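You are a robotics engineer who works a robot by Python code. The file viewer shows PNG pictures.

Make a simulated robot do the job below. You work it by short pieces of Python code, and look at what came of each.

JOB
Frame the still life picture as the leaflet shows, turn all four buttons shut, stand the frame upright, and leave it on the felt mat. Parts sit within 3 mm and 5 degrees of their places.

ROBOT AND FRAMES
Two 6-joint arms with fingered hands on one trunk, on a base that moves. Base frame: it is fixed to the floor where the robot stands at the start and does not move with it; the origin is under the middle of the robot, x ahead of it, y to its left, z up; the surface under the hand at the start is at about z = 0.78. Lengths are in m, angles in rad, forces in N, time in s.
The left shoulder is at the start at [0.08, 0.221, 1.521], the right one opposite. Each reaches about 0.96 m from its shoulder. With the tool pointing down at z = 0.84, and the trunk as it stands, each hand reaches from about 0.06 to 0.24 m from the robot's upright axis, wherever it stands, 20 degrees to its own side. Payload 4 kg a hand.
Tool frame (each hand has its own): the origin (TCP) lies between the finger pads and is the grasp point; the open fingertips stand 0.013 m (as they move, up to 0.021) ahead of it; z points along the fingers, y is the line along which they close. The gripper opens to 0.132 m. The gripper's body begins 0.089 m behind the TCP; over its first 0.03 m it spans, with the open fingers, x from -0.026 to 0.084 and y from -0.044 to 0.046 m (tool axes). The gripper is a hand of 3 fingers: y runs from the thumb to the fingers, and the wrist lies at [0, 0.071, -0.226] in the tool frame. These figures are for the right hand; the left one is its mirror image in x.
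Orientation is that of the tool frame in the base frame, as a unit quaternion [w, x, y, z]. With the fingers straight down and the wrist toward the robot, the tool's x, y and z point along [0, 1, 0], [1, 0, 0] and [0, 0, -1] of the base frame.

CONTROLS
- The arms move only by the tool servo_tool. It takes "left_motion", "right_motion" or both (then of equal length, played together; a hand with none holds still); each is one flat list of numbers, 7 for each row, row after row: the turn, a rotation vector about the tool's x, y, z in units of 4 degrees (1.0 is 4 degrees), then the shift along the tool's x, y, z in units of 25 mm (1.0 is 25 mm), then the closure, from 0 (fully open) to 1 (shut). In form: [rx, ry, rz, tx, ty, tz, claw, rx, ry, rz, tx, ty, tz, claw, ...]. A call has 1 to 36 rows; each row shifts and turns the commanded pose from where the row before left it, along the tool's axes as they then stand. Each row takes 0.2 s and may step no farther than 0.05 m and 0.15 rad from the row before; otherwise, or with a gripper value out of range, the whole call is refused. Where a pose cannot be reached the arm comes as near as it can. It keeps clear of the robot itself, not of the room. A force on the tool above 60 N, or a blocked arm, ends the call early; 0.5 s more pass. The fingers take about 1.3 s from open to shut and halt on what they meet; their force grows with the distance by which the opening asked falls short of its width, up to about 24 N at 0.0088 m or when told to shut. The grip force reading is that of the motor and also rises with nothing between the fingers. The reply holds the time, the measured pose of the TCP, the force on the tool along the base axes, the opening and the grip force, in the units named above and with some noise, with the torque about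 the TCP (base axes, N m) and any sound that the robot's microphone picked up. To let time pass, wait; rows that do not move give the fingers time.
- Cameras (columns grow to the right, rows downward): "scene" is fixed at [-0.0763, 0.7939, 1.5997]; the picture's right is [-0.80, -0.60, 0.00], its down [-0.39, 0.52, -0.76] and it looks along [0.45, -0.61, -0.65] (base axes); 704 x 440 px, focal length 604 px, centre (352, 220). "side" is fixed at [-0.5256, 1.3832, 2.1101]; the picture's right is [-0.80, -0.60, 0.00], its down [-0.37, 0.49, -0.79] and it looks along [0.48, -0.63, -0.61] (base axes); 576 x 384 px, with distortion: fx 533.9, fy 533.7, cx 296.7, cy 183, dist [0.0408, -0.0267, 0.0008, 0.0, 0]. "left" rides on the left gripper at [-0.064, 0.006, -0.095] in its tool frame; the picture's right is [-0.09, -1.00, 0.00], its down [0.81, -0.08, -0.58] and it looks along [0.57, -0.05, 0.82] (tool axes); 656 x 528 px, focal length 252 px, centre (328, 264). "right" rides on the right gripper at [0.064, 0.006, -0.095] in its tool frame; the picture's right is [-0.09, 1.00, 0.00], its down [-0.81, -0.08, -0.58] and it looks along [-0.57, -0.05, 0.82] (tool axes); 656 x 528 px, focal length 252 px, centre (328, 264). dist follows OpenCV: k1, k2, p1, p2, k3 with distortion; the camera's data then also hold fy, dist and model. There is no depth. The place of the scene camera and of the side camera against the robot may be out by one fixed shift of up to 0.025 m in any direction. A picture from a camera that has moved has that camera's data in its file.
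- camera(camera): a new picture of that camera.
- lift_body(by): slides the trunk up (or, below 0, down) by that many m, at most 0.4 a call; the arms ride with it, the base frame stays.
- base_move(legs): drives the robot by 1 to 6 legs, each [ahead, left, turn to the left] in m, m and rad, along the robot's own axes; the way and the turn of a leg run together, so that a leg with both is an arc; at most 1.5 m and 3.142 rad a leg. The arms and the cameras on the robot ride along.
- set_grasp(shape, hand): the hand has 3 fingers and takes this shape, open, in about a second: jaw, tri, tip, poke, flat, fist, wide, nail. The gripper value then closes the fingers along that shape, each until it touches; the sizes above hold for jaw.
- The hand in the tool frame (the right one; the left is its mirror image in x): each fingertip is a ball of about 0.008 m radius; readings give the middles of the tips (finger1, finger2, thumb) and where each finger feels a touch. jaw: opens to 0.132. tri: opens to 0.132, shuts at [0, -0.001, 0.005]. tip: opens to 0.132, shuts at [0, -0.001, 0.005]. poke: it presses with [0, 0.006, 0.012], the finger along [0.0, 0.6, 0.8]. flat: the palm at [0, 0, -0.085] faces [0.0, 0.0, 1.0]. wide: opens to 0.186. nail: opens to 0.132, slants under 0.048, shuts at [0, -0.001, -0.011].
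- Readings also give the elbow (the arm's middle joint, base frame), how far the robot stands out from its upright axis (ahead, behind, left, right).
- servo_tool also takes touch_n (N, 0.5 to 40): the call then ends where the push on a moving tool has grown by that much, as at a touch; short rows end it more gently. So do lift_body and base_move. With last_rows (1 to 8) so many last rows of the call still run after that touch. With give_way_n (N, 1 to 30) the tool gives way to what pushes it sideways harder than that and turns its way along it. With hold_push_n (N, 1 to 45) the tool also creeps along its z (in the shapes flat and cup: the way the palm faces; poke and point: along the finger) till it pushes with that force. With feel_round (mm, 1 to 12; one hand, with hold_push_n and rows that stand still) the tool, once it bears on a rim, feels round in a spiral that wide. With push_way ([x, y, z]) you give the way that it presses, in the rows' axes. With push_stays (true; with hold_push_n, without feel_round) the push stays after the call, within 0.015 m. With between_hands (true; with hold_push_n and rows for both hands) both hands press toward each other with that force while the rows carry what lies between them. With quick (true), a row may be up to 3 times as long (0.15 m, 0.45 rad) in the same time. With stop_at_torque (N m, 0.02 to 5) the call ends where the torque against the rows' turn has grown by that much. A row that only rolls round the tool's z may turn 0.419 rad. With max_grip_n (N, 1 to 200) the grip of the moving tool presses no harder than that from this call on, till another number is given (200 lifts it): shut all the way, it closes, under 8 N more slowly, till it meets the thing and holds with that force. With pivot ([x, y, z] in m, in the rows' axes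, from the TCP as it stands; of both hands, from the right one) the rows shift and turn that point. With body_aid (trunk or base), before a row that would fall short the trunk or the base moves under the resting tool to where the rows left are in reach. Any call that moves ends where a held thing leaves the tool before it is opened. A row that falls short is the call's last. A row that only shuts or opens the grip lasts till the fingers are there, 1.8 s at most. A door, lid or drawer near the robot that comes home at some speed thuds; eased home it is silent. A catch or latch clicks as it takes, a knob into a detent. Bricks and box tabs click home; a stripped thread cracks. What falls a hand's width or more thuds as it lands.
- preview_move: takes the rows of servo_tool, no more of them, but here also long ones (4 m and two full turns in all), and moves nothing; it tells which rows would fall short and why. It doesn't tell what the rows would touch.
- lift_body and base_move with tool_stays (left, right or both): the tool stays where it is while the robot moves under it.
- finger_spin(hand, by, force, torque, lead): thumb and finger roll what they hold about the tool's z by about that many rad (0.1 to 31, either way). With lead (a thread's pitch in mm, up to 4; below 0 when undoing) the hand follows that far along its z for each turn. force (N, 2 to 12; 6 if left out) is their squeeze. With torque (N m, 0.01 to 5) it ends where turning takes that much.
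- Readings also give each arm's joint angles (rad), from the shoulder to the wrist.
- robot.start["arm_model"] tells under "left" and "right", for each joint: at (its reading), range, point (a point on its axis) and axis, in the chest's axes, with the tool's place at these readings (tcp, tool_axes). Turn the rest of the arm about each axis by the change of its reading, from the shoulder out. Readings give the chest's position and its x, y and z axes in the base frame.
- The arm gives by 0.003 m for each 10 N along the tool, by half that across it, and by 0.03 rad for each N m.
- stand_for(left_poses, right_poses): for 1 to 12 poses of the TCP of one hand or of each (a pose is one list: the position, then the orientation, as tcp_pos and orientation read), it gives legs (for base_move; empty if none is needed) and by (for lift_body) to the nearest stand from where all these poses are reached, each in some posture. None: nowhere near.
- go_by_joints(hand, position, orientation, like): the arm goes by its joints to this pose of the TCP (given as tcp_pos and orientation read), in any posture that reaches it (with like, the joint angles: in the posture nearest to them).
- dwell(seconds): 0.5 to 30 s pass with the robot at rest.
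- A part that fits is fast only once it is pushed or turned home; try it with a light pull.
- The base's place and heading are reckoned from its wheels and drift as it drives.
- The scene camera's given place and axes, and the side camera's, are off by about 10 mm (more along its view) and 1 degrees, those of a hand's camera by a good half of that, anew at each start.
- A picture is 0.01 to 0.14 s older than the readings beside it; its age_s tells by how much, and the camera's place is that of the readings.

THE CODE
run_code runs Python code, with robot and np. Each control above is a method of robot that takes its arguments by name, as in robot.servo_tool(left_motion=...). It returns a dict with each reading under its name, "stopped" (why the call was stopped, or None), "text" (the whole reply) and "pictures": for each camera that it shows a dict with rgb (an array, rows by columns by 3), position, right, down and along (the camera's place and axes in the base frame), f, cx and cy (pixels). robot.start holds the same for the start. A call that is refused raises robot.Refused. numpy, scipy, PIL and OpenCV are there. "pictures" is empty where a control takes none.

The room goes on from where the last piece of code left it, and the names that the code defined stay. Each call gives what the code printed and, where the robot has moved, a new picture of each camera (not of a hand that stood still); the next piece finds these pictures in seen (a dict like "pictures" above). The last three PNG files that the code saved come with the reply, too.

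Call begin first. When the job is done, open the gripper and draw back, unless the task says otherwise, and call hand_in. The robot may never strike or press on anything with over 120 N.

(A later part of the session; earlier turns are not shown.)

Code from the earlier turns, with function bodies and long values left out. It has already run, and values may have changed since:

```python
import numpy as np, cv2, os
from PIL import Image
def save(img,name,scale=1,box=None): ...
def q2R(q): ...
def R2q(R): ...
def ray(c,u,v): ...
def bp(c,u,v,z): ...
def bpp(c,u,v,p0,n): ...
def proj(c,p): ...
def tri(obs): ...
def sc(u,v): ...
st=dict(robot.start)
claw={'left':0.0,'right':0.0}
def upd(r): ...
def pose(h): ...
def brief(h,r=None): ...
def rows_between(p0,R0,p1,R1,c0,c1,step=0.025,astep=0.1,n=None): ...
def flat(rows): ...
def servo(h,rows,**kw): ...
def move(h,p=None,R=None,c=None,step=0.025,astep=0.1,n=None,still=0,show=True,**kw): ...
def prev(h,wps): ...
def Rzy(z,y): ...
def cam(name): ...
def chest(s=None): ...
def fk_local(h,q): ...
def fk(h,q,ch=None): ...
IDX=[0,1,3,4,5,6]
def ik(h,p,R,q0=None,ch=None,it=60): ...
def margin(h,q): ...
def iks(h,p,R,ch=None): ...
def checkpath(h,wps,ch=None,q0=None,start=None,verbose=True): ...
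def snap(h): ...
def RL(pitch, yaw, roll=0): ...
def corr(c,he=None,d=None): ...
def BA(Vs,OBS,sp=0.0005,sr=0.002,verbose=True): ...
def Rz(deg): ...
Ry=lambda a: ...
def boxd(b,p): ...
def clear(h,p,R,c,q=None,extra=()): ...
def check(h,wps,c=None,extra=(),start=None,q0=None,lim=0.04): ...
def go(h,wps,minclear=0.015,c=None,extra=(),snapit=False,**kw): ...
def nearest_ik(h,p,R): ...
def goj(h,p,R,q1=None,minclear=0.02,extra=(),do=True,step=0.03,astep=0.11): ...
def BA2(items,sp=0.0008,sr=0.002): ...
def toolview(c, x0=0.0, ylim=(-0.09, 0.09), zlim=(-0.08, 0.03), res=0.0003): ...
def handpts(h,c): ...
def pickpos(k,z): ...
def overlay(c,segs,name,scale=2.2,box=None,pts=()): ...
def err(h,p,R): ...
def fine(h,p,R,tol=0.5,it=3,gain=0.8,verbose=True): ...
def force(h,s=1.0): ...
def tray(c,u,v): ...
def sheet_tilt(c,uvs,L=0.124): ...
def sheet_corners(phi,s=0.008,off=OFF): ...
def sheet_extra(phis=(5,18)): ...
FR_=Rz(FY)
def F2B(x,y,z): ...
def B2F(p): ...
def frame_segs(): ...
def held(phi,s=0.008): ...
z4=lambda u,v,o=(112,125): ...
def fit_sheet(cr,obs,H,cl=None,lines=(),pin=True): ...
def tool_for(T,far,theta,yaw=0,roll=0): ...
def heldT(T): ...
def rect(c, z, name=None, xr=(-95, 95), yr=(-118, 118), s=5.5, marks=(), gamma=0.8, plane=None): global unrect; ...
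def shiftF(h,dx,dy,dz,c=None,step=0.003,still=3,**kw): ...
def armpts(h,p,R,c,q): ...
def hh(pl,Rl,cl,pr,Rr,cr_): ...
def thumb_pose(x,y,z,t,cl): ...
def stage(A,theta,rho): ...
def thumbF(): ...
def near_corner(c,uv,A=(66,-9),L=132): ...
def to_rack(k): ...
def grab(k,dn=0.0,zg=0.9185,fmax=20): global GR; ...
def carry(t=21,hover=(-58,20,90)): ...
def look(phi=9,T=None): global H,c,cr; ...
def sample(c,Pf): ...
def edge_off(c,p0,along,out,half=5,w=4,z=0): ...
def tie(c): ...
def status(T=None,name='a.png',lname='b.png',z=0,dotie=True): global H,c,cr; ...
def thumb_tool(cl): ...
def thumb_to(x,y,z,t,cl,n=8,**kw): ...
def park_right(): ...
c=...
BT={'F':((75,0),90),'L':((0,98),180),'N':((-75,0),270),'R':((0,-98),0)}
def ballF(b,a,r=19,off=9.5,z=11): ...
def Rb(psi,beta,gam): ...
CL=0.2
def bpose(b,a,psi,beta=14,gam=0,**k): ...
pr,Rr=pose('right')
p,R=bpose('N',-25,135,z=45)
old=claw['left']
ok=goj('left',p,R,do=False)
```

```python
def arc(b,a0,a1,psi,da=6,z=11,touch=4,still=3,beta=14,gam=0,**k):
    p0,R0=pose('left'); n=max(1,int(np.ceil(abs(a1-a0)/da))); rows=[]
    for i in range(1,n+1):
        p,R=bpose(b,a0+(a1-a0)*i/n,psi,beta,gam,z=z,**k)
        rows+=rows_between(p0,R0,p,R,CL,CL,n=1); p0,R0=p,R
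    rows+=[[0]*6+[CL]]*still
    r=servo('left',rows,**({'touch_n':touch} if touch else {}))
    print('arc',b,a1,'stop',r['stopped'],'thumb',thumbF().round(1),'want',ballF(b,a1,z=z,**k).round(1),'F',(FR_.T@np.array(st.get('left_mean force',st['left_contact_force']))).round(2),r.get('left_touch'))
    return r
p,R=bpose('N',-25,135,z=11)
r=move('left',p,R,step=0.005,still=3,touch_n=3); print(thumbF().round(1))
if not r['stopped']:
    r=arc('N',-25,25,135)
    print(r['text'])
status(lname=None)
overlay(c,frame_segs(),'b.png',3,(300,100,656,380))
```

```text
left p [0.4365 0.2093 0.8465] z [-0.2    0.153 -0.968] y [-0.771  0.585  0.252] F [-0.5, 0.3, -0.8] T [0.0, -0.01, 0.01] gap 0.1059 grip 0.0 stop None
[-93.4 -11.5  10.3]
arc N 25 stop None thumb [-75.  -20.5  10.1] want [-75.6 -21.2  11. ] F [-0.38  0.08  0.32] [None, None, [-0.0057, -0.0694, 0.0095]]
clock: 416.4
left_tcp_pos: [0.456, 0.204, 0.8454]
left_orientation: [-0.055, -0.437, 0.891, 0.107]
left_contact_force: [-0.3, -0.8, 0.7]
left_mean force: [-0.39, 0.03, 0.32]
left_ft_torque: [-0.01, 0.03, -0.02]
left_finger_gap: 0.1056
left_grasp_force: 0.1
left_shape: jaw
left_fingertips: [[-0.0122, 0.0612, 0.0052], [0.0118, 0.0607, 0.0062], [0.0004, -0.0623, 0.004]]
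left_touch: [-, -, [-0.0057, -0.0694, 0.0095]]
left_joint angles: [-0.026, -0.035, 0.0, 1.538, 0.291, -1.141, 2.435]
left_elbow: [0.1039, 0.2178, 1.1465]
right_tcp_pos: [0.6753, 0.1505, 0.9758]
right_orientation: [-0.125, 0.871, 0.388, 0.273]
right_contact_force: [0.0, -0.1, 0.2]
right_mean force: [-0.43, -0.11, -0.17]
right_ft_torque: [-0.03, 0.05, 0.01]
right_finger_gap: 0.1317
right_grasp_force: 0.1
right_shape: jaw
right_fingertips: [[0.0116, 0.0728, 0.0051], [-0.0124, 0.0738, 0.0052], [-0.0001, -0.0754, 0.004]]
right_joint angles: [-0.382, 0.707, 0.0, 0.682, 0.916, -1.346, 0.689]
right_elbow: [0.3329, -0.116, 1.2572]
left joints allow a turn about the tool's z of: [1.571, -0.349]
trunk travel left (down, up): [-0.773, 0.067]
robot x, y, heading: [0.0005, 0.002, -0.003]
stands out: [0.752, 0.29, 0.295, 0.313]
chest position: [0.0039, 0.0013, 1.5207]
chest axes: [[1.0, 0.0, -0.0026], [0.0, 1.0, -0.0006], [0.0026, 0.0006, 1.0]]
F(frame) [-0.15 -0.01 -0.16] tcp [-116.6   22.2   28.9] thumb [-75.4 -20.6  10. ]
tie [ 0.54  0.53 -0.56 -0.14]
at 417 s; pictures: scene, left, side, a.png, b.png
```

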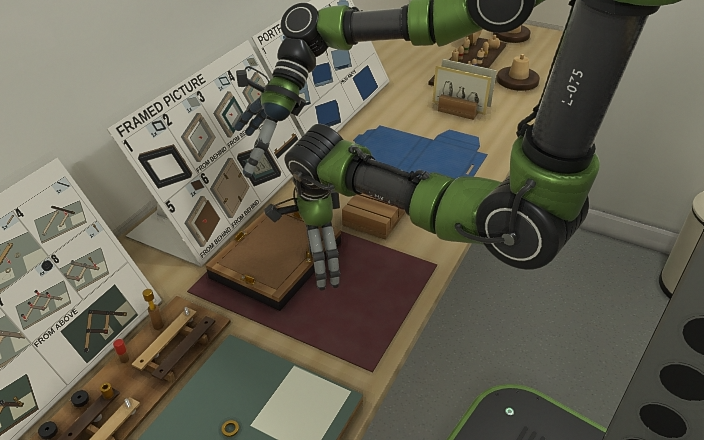

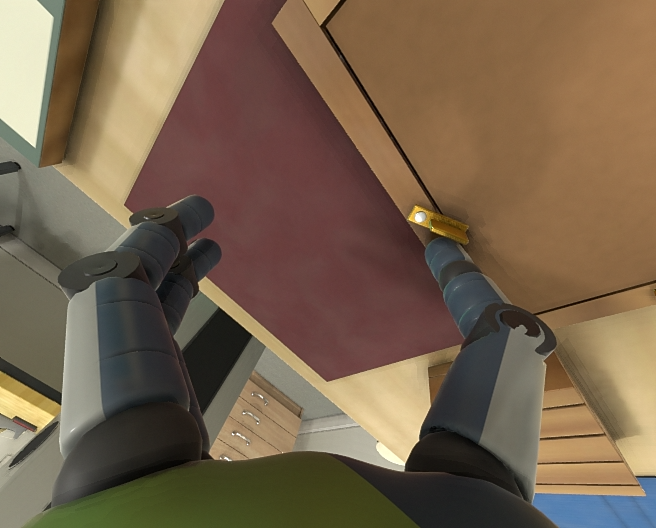

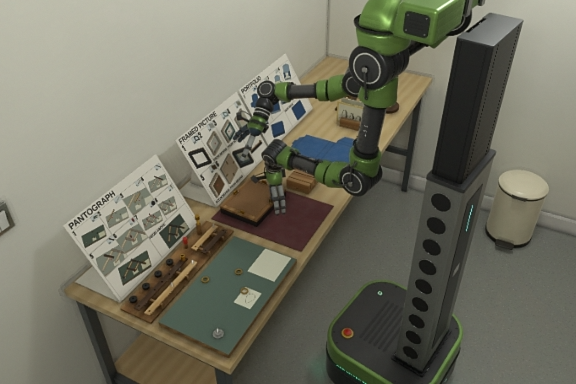

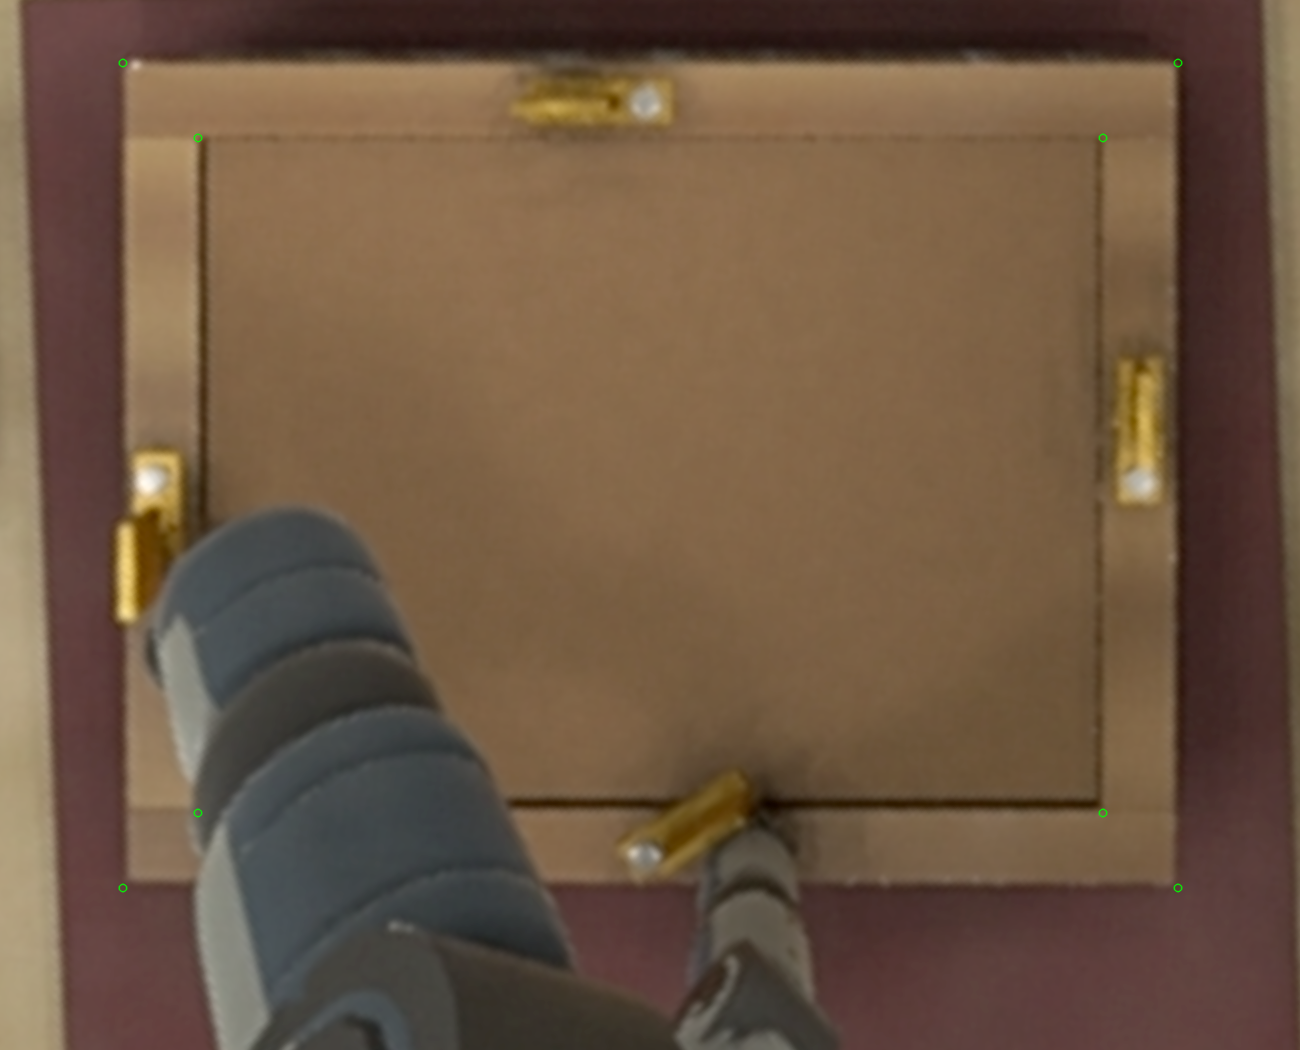

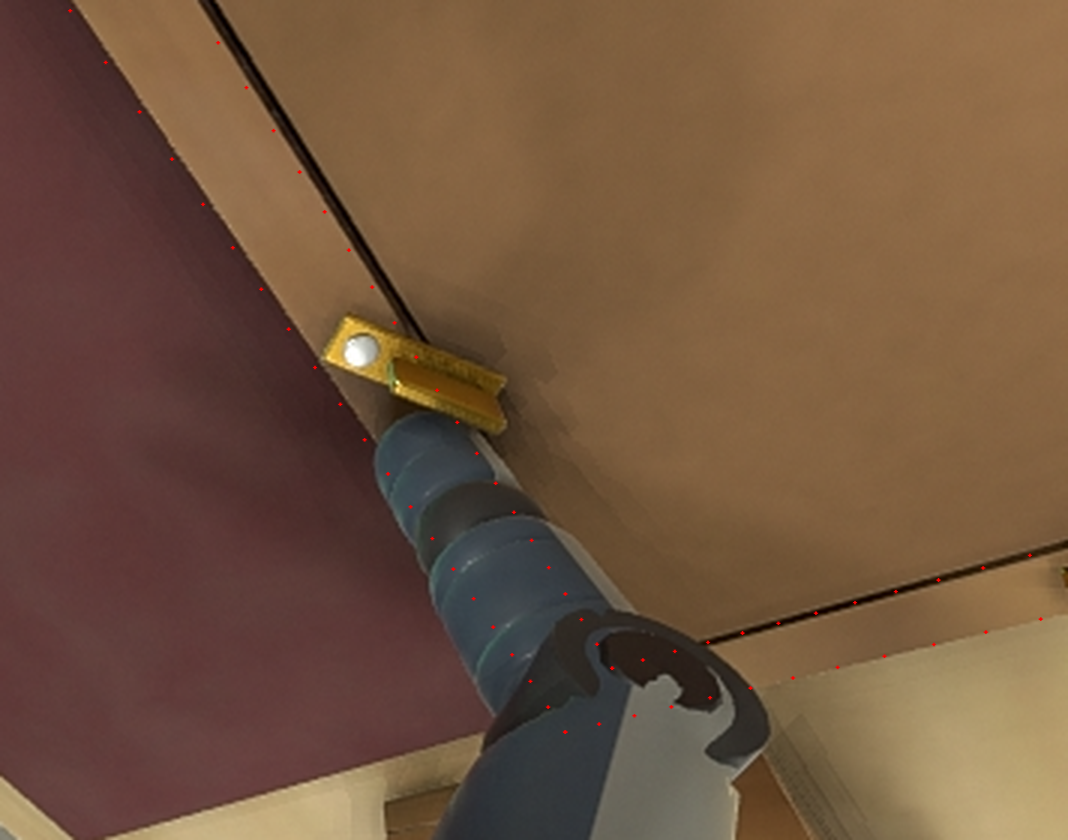

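```python
def bview(b,cams,name,z=2,w=36,s=11):
    (px,py),a0=BT[b]; ims=[]
    for cc in cams:
        im=rect(cc,z,None,xr=(px-w,px+w),yr=(py-w,py+w),s=s).copy()
        for g in range(-30,31,10):
            k=int((w-g)*s)
            for j in range(0,im.shape[0],22):
                cv2.circle(im,(k,j),1,(0,255,255),-1); cv2.circle(im,(j,k),1,(0,255,255),-1)
        ims.append(im)
    Image.fromarray(np.hstack(ims)).save(name)
r=arc('N',25,60,135,z=11.5)
cr=snap('right'); c=snap('left'); tie(cr)
bview('N',[cr,c],'a.png')
```

```text
arc N 60 stop None thumb [-61.8 -20.3  13.3] want [-63.3 -17.7  11.5] F [-0.83  0.12 -0.02] [None, None, [-0.0079, -0.0608, 0.0041]]
tie [ 0.51  0.5  -0.56 -0.09]
at 419 s; pictures: scene, left, side, a.png
```

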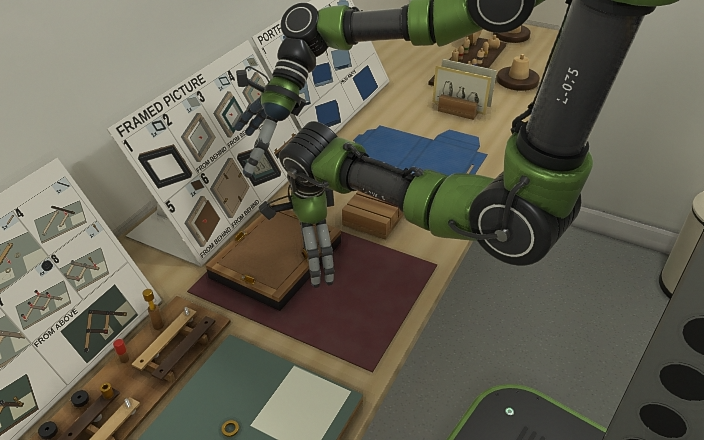

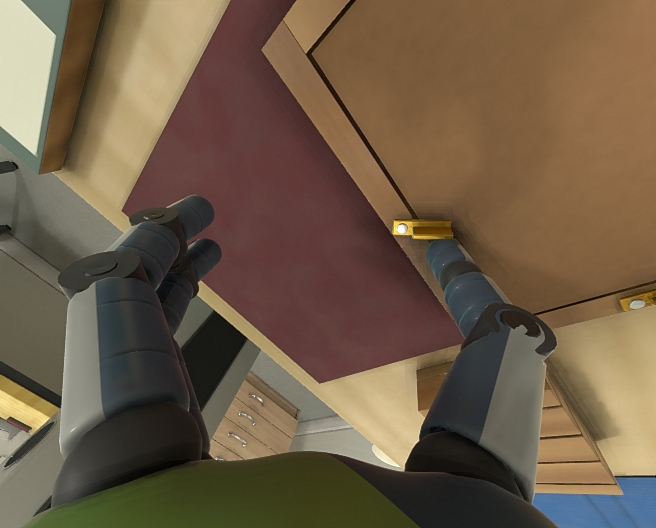

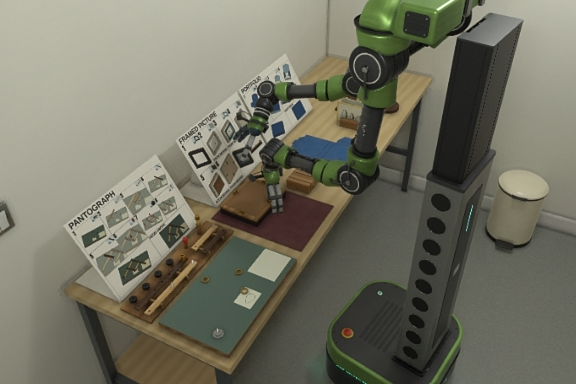

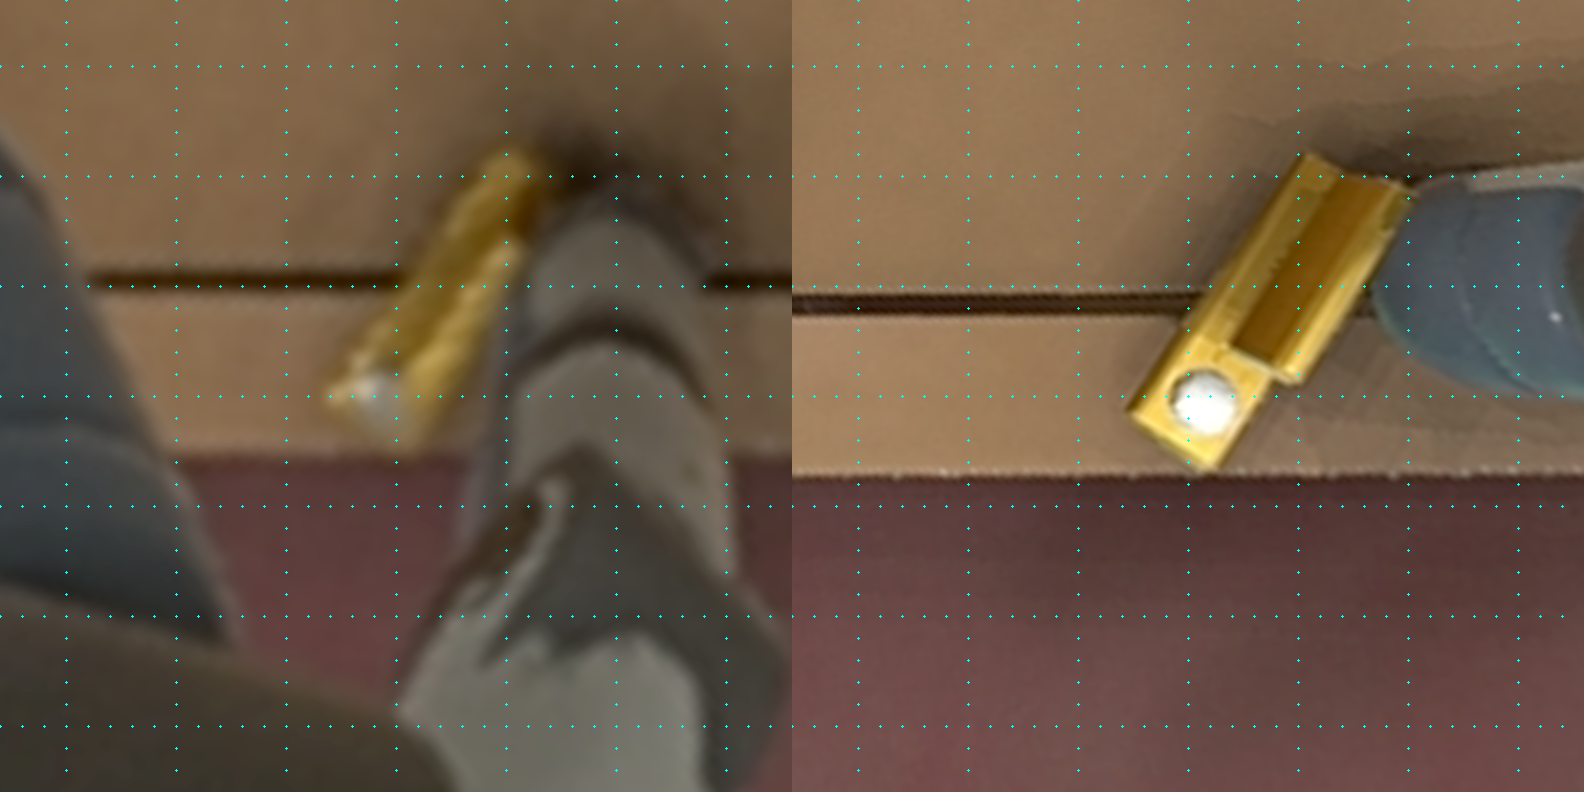

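```python
from scipy import ndimage as ndi
def bangle(b,cc,guess,w=36,s=8,z=2):
    (px,py),a0=BT[b]
    im=rect(cc,z,None,xr=(px-w,px+w),yr=(py-w,py+w),s=s,gamma=1.0).astype(float)
    Rr_,G,B=im[...,0],im[...,1],im[...,2]
    gold=np.clip((G-B)/(G+B+10),0,1)   # brass has little blue
    def prof(th,r0=5,r1=20,half=14):
        t=np.radians(a0+th); u=np.array([np.cos(t),np.sin(t)]); v=np.array([-u[1],u[0]])
        tg=np.radians(a0+guess); cen=12*np.array([np.cos(tg),np.sin(tg)])
        rr=np.arange(r0,r1,0.25)-12; oo=np.arange(-half,half,0.125)
        P=cen+rr[:,None,None]*u+oo[None,:,None]*v
        return ndi.map_coordinates(gold,[(w-P[...,0])*s,(w-P[...,1])*s],order=1).mean(0)
    ths=np.arange(guess-25,guess+25,0.25); sc=[(np.diff(prof(t))**2).sum() for t in ths]
    return ths[int(np.argmax(ndi.gaussian_filter1d(sc,3)))]
def tang(b):
    (px,py),a0=BT[b]; t=thumbF()[:2]-[px,py]; r=np.hypot(*t)
    return ((np.degrees(np.arctan2(t[1],t[0])+np.arcsin(9.25/r))-a0+180)%360-180).round(1),round(r,1)
print(bangle('N',c,55),bangle('N',cr,55),tang('N'))
r=arc('N',56,78,135,z=12,r=20)
cr=snap('right'); c=snap('left'); tie(cr)
print(bangle('N',c,80),bangle('N',cr,80),tang('N'))
bview('N',[cr,c],'a.png')
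```

```text
57.75 57.0 (np.float64(55.6), np.float64(24.2))
arc N 78 stop None thumb [-59.1 -13.5  10.7] want [-57.4 -13.5  12. ] F [-0.4  -0.55 -0.19] [None, None, [-0.0083, -0.058, 0.005]]
tie [ 0.54  0.55 -0.48 -0.15]
77.75 76.25 (np.float64(76.1), np.float64(20.8))
at 421 s; pictures: scene, left, side, a.png
```

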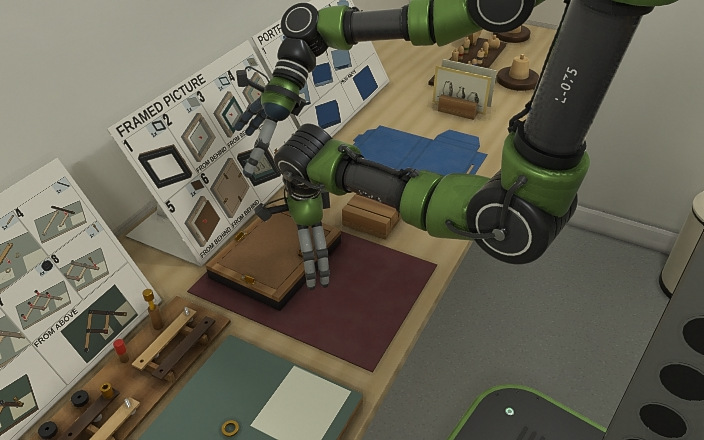

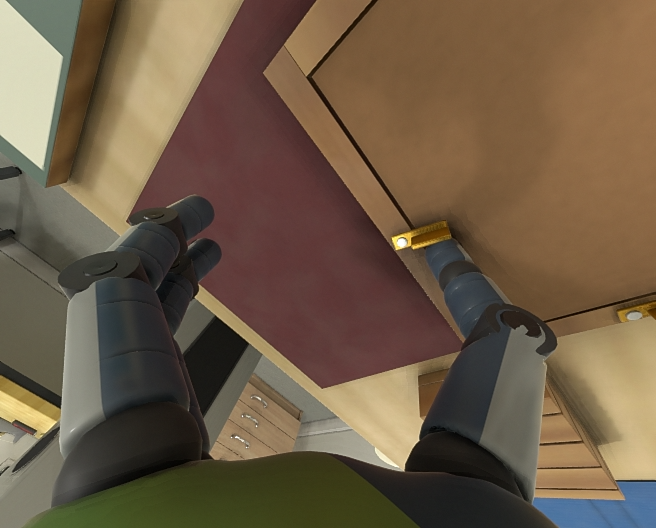

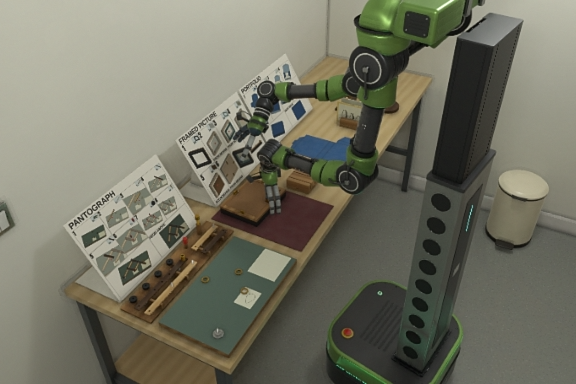

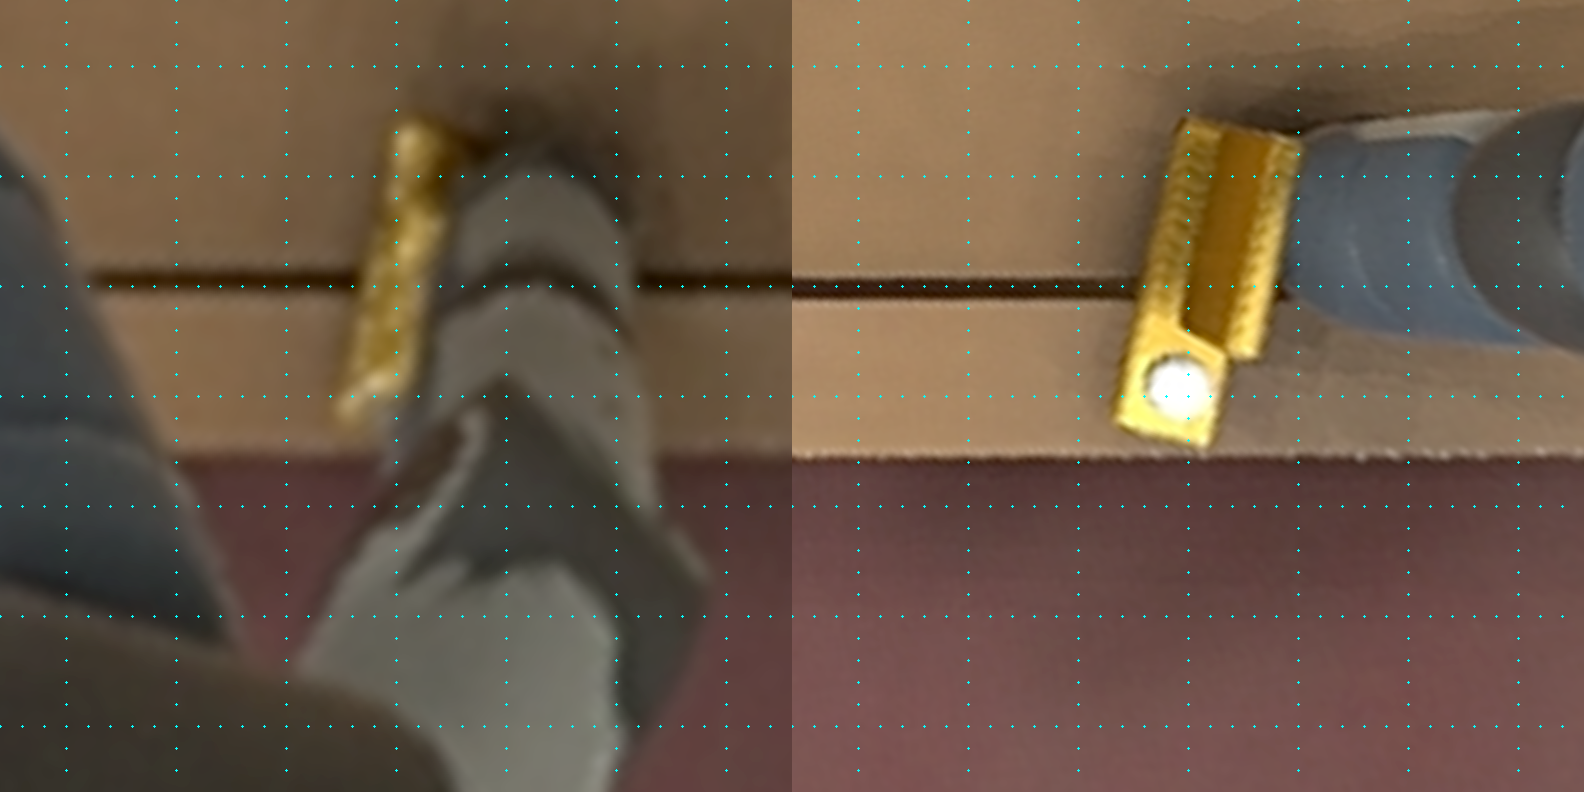

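```python
def nudge(b,cur,target=90,tolr=1.5,it=6,right=True):
    global c,cr
    (px,py),a0=BT[b]
    for i in range(it):
        if target-cur<tolr: break
        d=min(2.2,max(0.7,0.7*np.radians(target-cur)*18))
        t=np.radians(a0+cur+3); v=np.array([-np.sin(t),np.cos(t)]); u=np.array([np.cos(t),np.sin(t)])
        tf=thumbF(); rad=(tf[:2]-[px,py])@u
        dv=v*d+u*np.clip(19.5-rad,-1,1)*0.7
        r=shiftF('left',dv[0],dv[1],np.clip(12-tf[2],-0.7,0.7),step=0.0008,touch_n=4)
        c=snap('left'); a1=bangle(b,c,cur+4); a2=None
        if right: cr=snap('right'); a2=bangle(b,cr,cur+4)
        print('nudge %.1f'%d,'->',a1,a2,tang(b),thumbF().round(1),(FR_.T@np.array(st['left_mean force'])).round(2),r['stopped'])
        cur=a1
        if r['stopped']: break
    return cur
nudge('N',77.3)
bview('N',[cr,c],'a.png')
```

```text
nudge 2.2 -> 86.55 83.8 (np.float64(86.0), np.float64(20.1)) [-57.8 -10.5  10.7] [-0.34 -0.84 -0.41] None
nudge 0.8 -> 86.55 84.05 (np.float64(86.5), np.float64(20.4)) [-57.5 -10.4  12.3] [-0.43 -0.85  0.29] None
nudge 0.8 -> 90.55 87.3 (np.float64(91.1), np.float64(21.4)) [-55.6  -8.9  10.9] [ 0.05 -0.64  0.41] None
at 425 s; pictures: scene, left, side, a.png
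```

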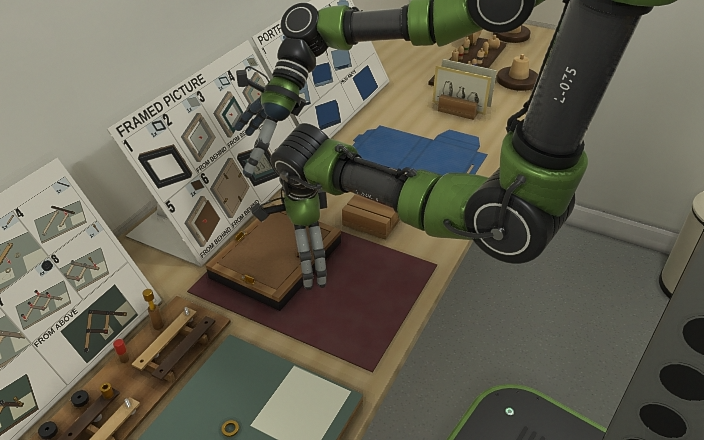

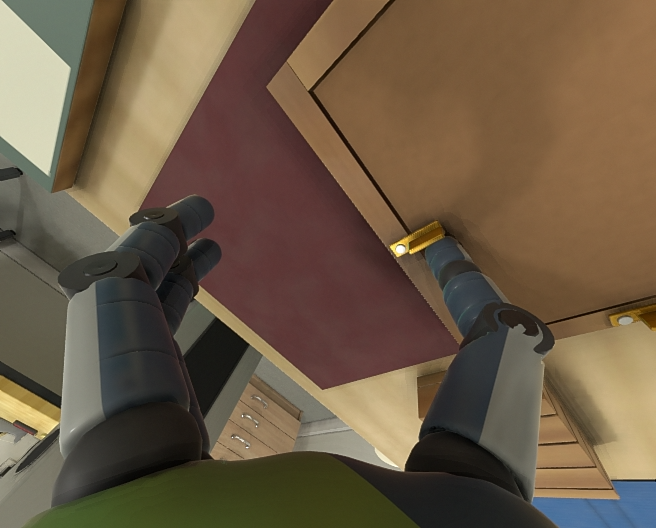

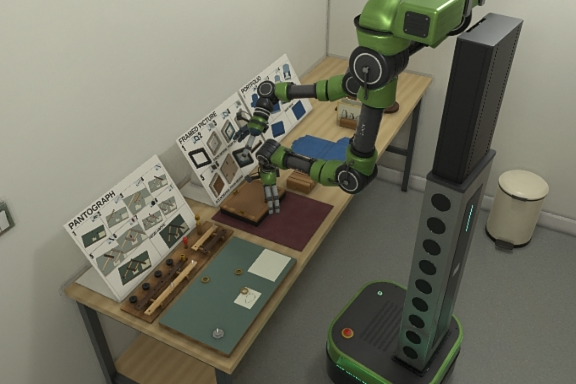

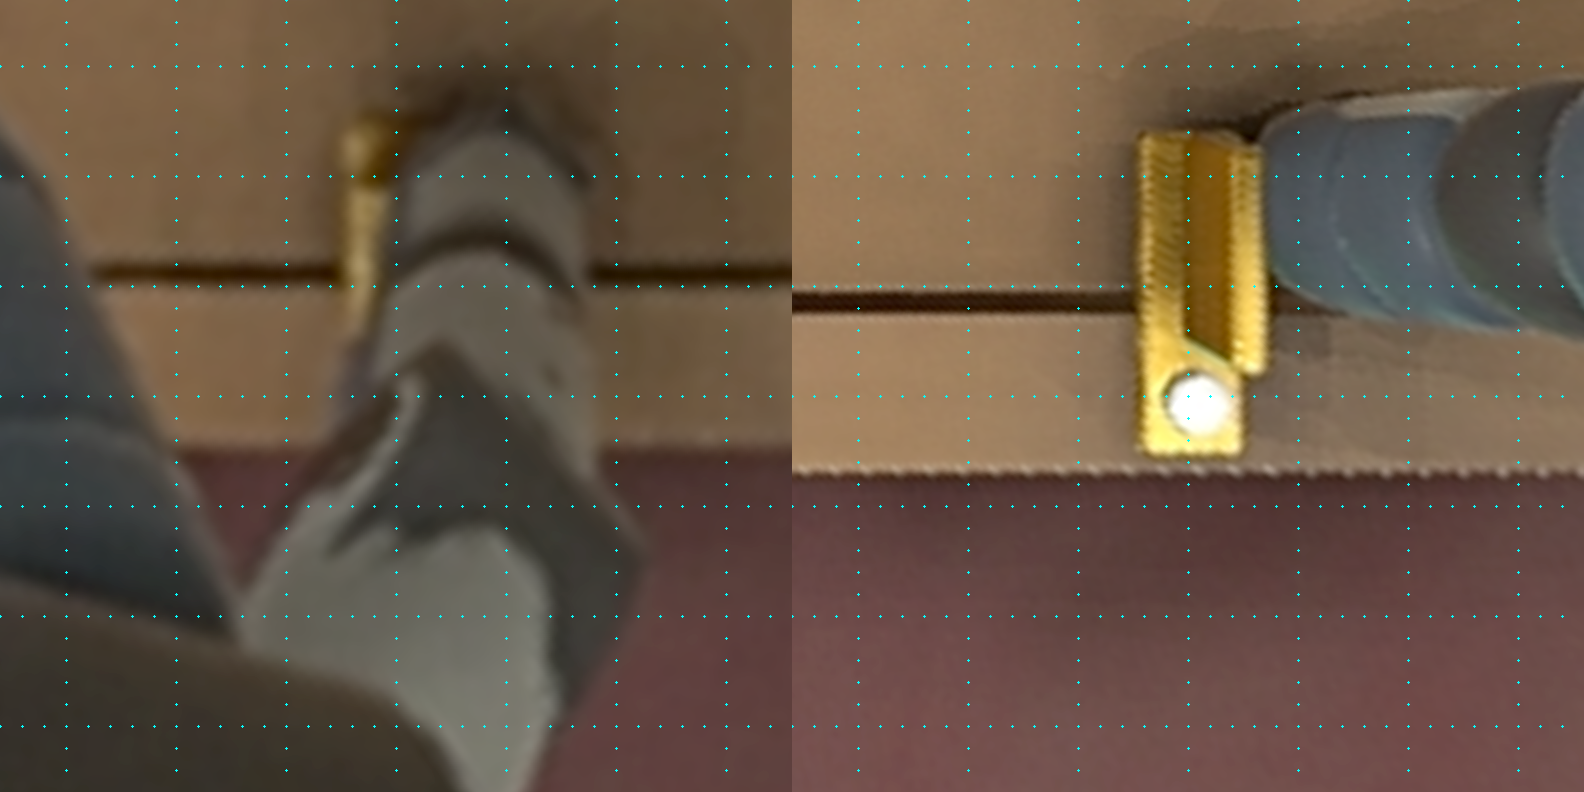

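```python
def leave(b):
    (px,py),a0=BT[b]; t=np.radians(a0+90); v=np.array([-np.sin(t),np.cos(t)])
    p0,R0=pose('left'); p1=p0+FR_@np.array([-v[0]*6,-v[1]*6,2])/1000; p2=p1+np.array([0,0,0.032])
    rows=rows_between(p0,R0,p1,R0,CL,CL,n=2)+rows_between(p1,R0,p2,R0,CL,CL,n=3)+[[0]*6+[CL]]*2
    servo('left',rows); print('left at',thumbF().round(1))
def approach(b,psi,beta=14,gam=0,a=-27,minclear=0.02):
    p,R=bpose(b,a,psi,beta,gam,z=42)
    if not go('left',[(p,R)],minclear=minclear,still=3) : return False
    return True
leave('N')
p,R=bpose('L',-27,135,z=42)
ok=go('left',[(p,R)],minclear=0.02)
if ok:
    move('left',p,R,still=3,show=False); print(thumbF().round(1),ballF('L',-27,z=42).round(1))
    p,R=bpose('L',-27,135,z=12)
    r=move('left',p,R,step=0.005,still=3,touch_n=3); print(thumbF().round(1))
    if not r['stopped']:
        r=arc('L',-27,72,135,z=12,r=20)
    cr=snap('right'); c=snap('left'); tie(cr)
    print(bangle('L',c,72),tang('L'),'N',bangle('N',cr,90))
    bview('L',[cr,c],'a.png')
```

```text
left at [-56.8 -15.6  45. ]
to [0.4998 0.346  0.8776] q [ 0.31  0.14  1.42  0.38 -1.31  2.12] mg 0.60 err 0.0000 jump 0.04 frame:0.034(tip)
left p [0.4998 0.3454 0.8786] z [-0.195  0.145 -0.97 ] y [-0.767  0.594  0.243] F [1.1, 0.4, -0.3] T [0.0, 0.02, 0.02] gap 0.1054 grip 0.1 stop None
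[-12.4 115.9  42.2] [-12.6 115.1  42. ]
left p [0.4995 0.3465 0.8485] z [-0.194  0.152 -0.969] y [-0.766  0.593  0.247] F [-0.5, -0.6, -0.4] T [0.04, 0.0, 0.0] gap 0.1054 grip 0.0 stop None
[-13.5 115.5  12.6]
arc L 72 stop None thumb [-15.3  82.3  11.4] want [-15.2  81.9  12. ] F [-0.41  0.67  0.44] [None, None, [-0.0055, -0.0704, 0.0104]]
tie [ 0.53  0.57 -0.64 -0.15]
80.75 (np.float64(70.6), np.float64(21.9)) N 89.75
at 435 s; pictures: scene, left, side, a.png
```

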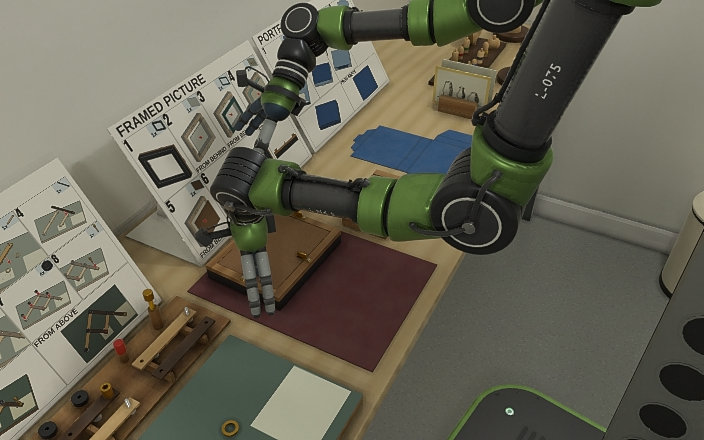

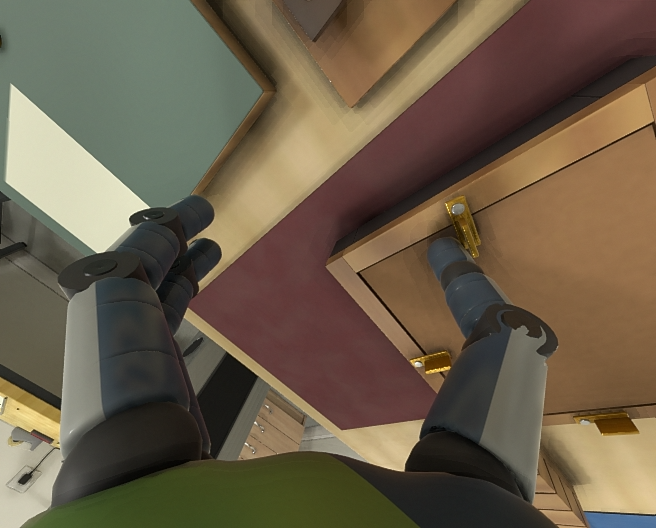

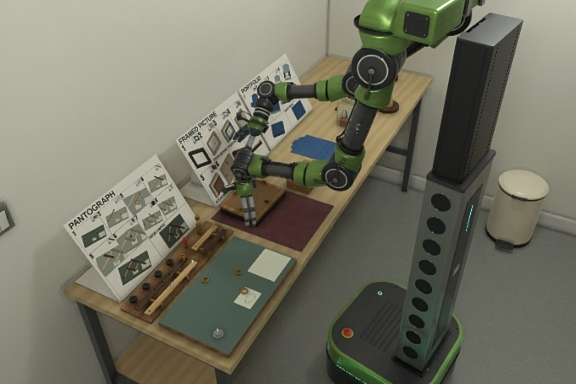

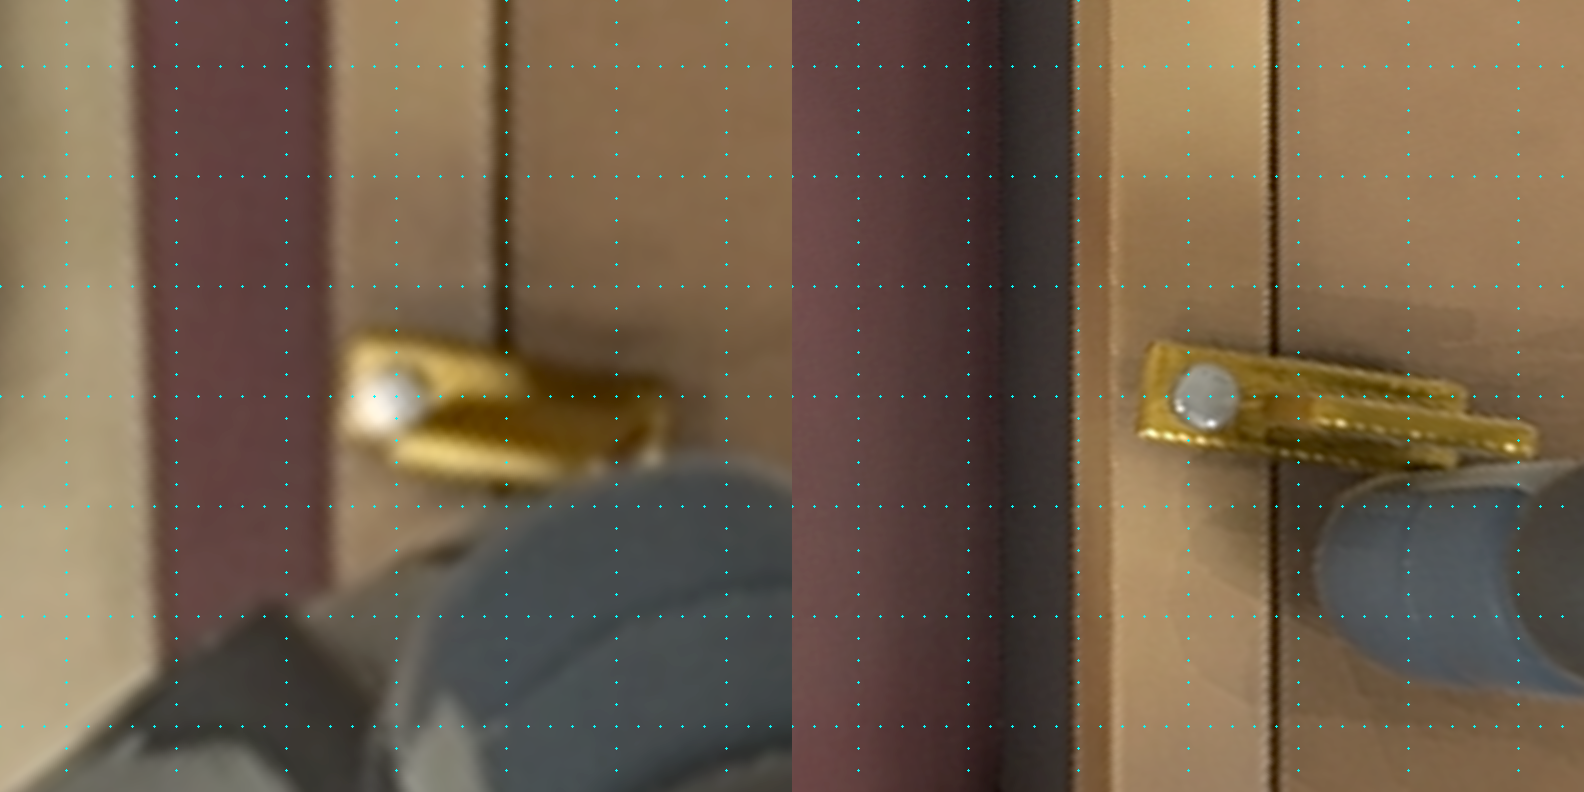

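```python
def nudge(b,cur,target=90,tolr=1.8,it=6,right=True):
    global c,cr
    (px,py),a0=BT[b]
    for i in range(it):
        if target-cur<tolr: break
        d=min(2.0,max(0.5,0.55*np.radians(target-cur)*18))
        t=np.radians(a0+cur+3); v=np.array([-np.sin(t),np.cos(t)]); u=np.array([np.cos(t),np.sin(t)])
        tf=thumbF(); rad=(tf[:2]-[px,py])@u
        dv=v*d+u*np.clip(19.5-rad,-1,1)*0.7
        r=shiftF('left',dv[0],dv[1],np.clip(12-tf[2],-0.7,0.7),step=0.0008,touch_n=4)
        c=snap('left'); a1=bangle(b,c,cur+4); a2=None
        if right: cr=snap('right'); a2=bangle(b,cr,cur+4)
        print('nudge %.1f'%d,'->',a1,a2,tang(b),thumbF().round(1),(FR_.T@np.array(st['left_mean force'])).round(2),r['stopped'])
        cur=a1
        if r['stopped']: break
    return cur
nudge('L',81.5)
bview('L',[cr,c],'a.png')
```

```text
nudge 1.5 -> 84.5 81.75 (np.float64(77.7), np.float64(22.3)) [-13.4  80.2  11.3] [-0.61  0.11  0.23] None
nudge 1.0 -> 89.25 88.0 (np.float64(82.8), np.float64(22.1)) [-11.7  79.2  11.8] [-0.32  0.28  0.24] None
at 438 s; pictures: scene, left, side, a.png
```

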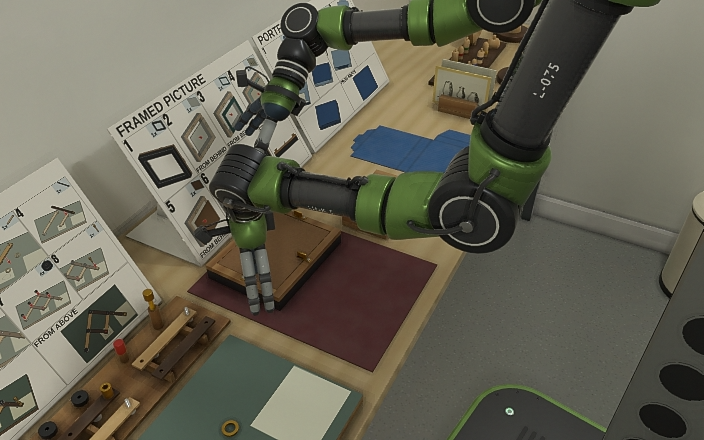

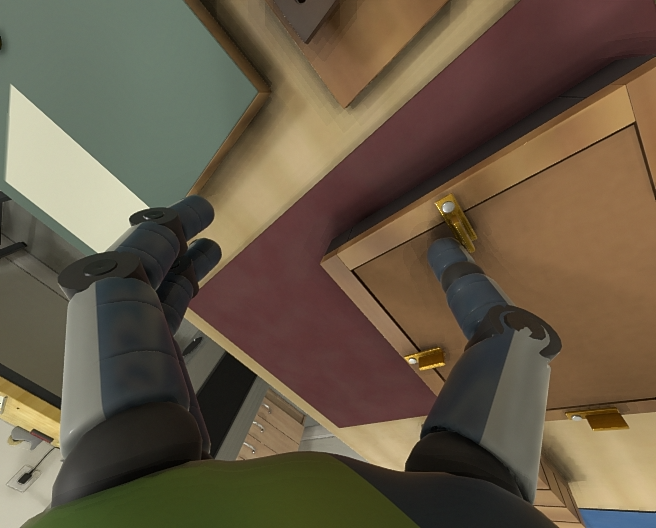

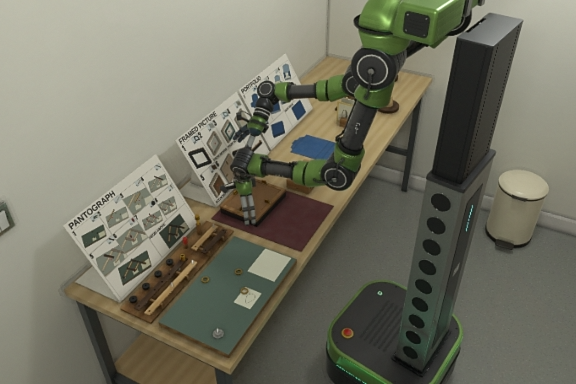

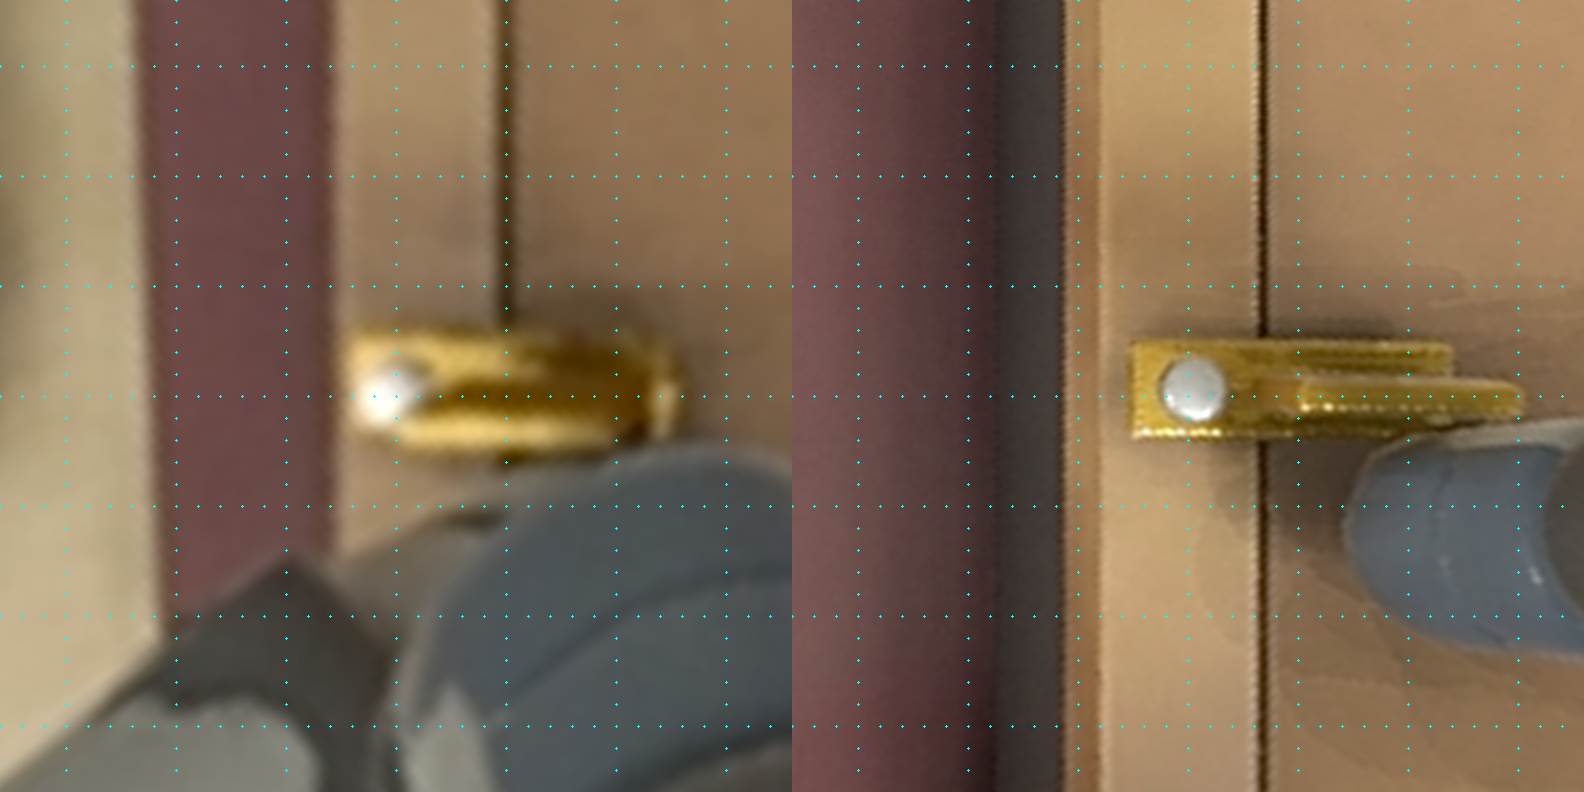

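```python
leave('L')
cr=snap('right'); print('L',bangle('L',cr,90),'N',bangle('N',cr,90))
ok=park_right()
if ok:
    p,R=bpose('F',-27,135,z=42)
    for z in (42,12):
        for a in (-27,30,90):
            pp,RR=bpose('F',a,135,z=z); q,e=ik('left',pp,RR); print(a,z,hh(pp,RR,CL,*pose('right'),0),{k:(round(v[0],3),v[1]) for k,v in clear('left',pp,RR,CL,q).items() if v[0]<0.06})
    ok=go('left',[(p,R)],minclear=0.02)
    if ok:
        move('left',p,R,still=3,show=False); print(thumbF().round(1),ballF('F',-27,z=42).round(1))
        c=snap('left'); bview('F',[c],'a.png')
```

```text
left at [-18.3  81.3  47.3]
L 89.75 N 89.25
to [ 0.64 -0.04  1.06] q [-0.09  0.33  1.54  0.89 -1.7   0.92] mg 0.30 err 0.0000 jump 0.11 
to [ 0.58 -0.34  1.05] q [ 0.51  0.09  1.79  0.85 -1.77  0.56] mg 0.24 err 0.0000 jump 0.03 
right p [ 0.6372 -0.0428  1.0598] z [ 0.508  0.353 -0.786] y [ 0.625 -0.778  0.054] F [0.1, 0.3, -0.6] T [-0.01, -0.01, -0.02] gap 0.1317 grip 0.0 stop None
right p [ 0.5829 -0.3379  1.0536] z [ 0.742  0.065 -0.668] y [ 0.313 -0.914  0.258] F [0.1, -0.3, -0.4] T [-0.04, 0.02, 0.0] gap 0.1317 grip 0.0 stop None
-27 42 0.343 {'frame': (np.float64(0.034), 'tip'), 'leaf': (np.float64(0.051), 'tip'), 'panto': (np.float64(0.054), 'tip')}
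30 42 0.338 {'frame': (np.float64(0.033), 'tip'), 'panto': (np.float64(0.045), 'tip')}
90 42 0.328 {'frame': (np.float64(0.033), 'tip'), 'panto': (np.float64(0.055), 'tip')}
-27 12 0.348 {'table': (np.float64(0.039), 'tip'), 'frame': (np.float64(0.006), 'tip'), 'leaf': (np.float64(0.037), 'tip'), 'panto': (np.float64(0.053), 'tip')}
30 12 0.341 {'table': (np.float64(0.039), 'tip'), 'frame': (np.float64(0.003), 'tip'), 'leaf': (np.float64(0.053), 'tip'), 'panto': (np.float64(0.043), 'tip')}
90 12 0.33 {'table': (np.float64(0.039), 'tip'), 'frame': (np.float64(0.003), 'tip'), 'panto': (np.float64(0.054), 'tip')}
to [0.617  0.258  0.8776] q [ 0.09  0.45  0.98  0.34 -1.11  2.3 ] mg 0.71 err 0.0000 jump 0.08 frame:0.034(tip) panto:0.018(tip)
NOT MOVED True 0.01816061837554356
at 446 s; pictures: scene, right, left, side
```

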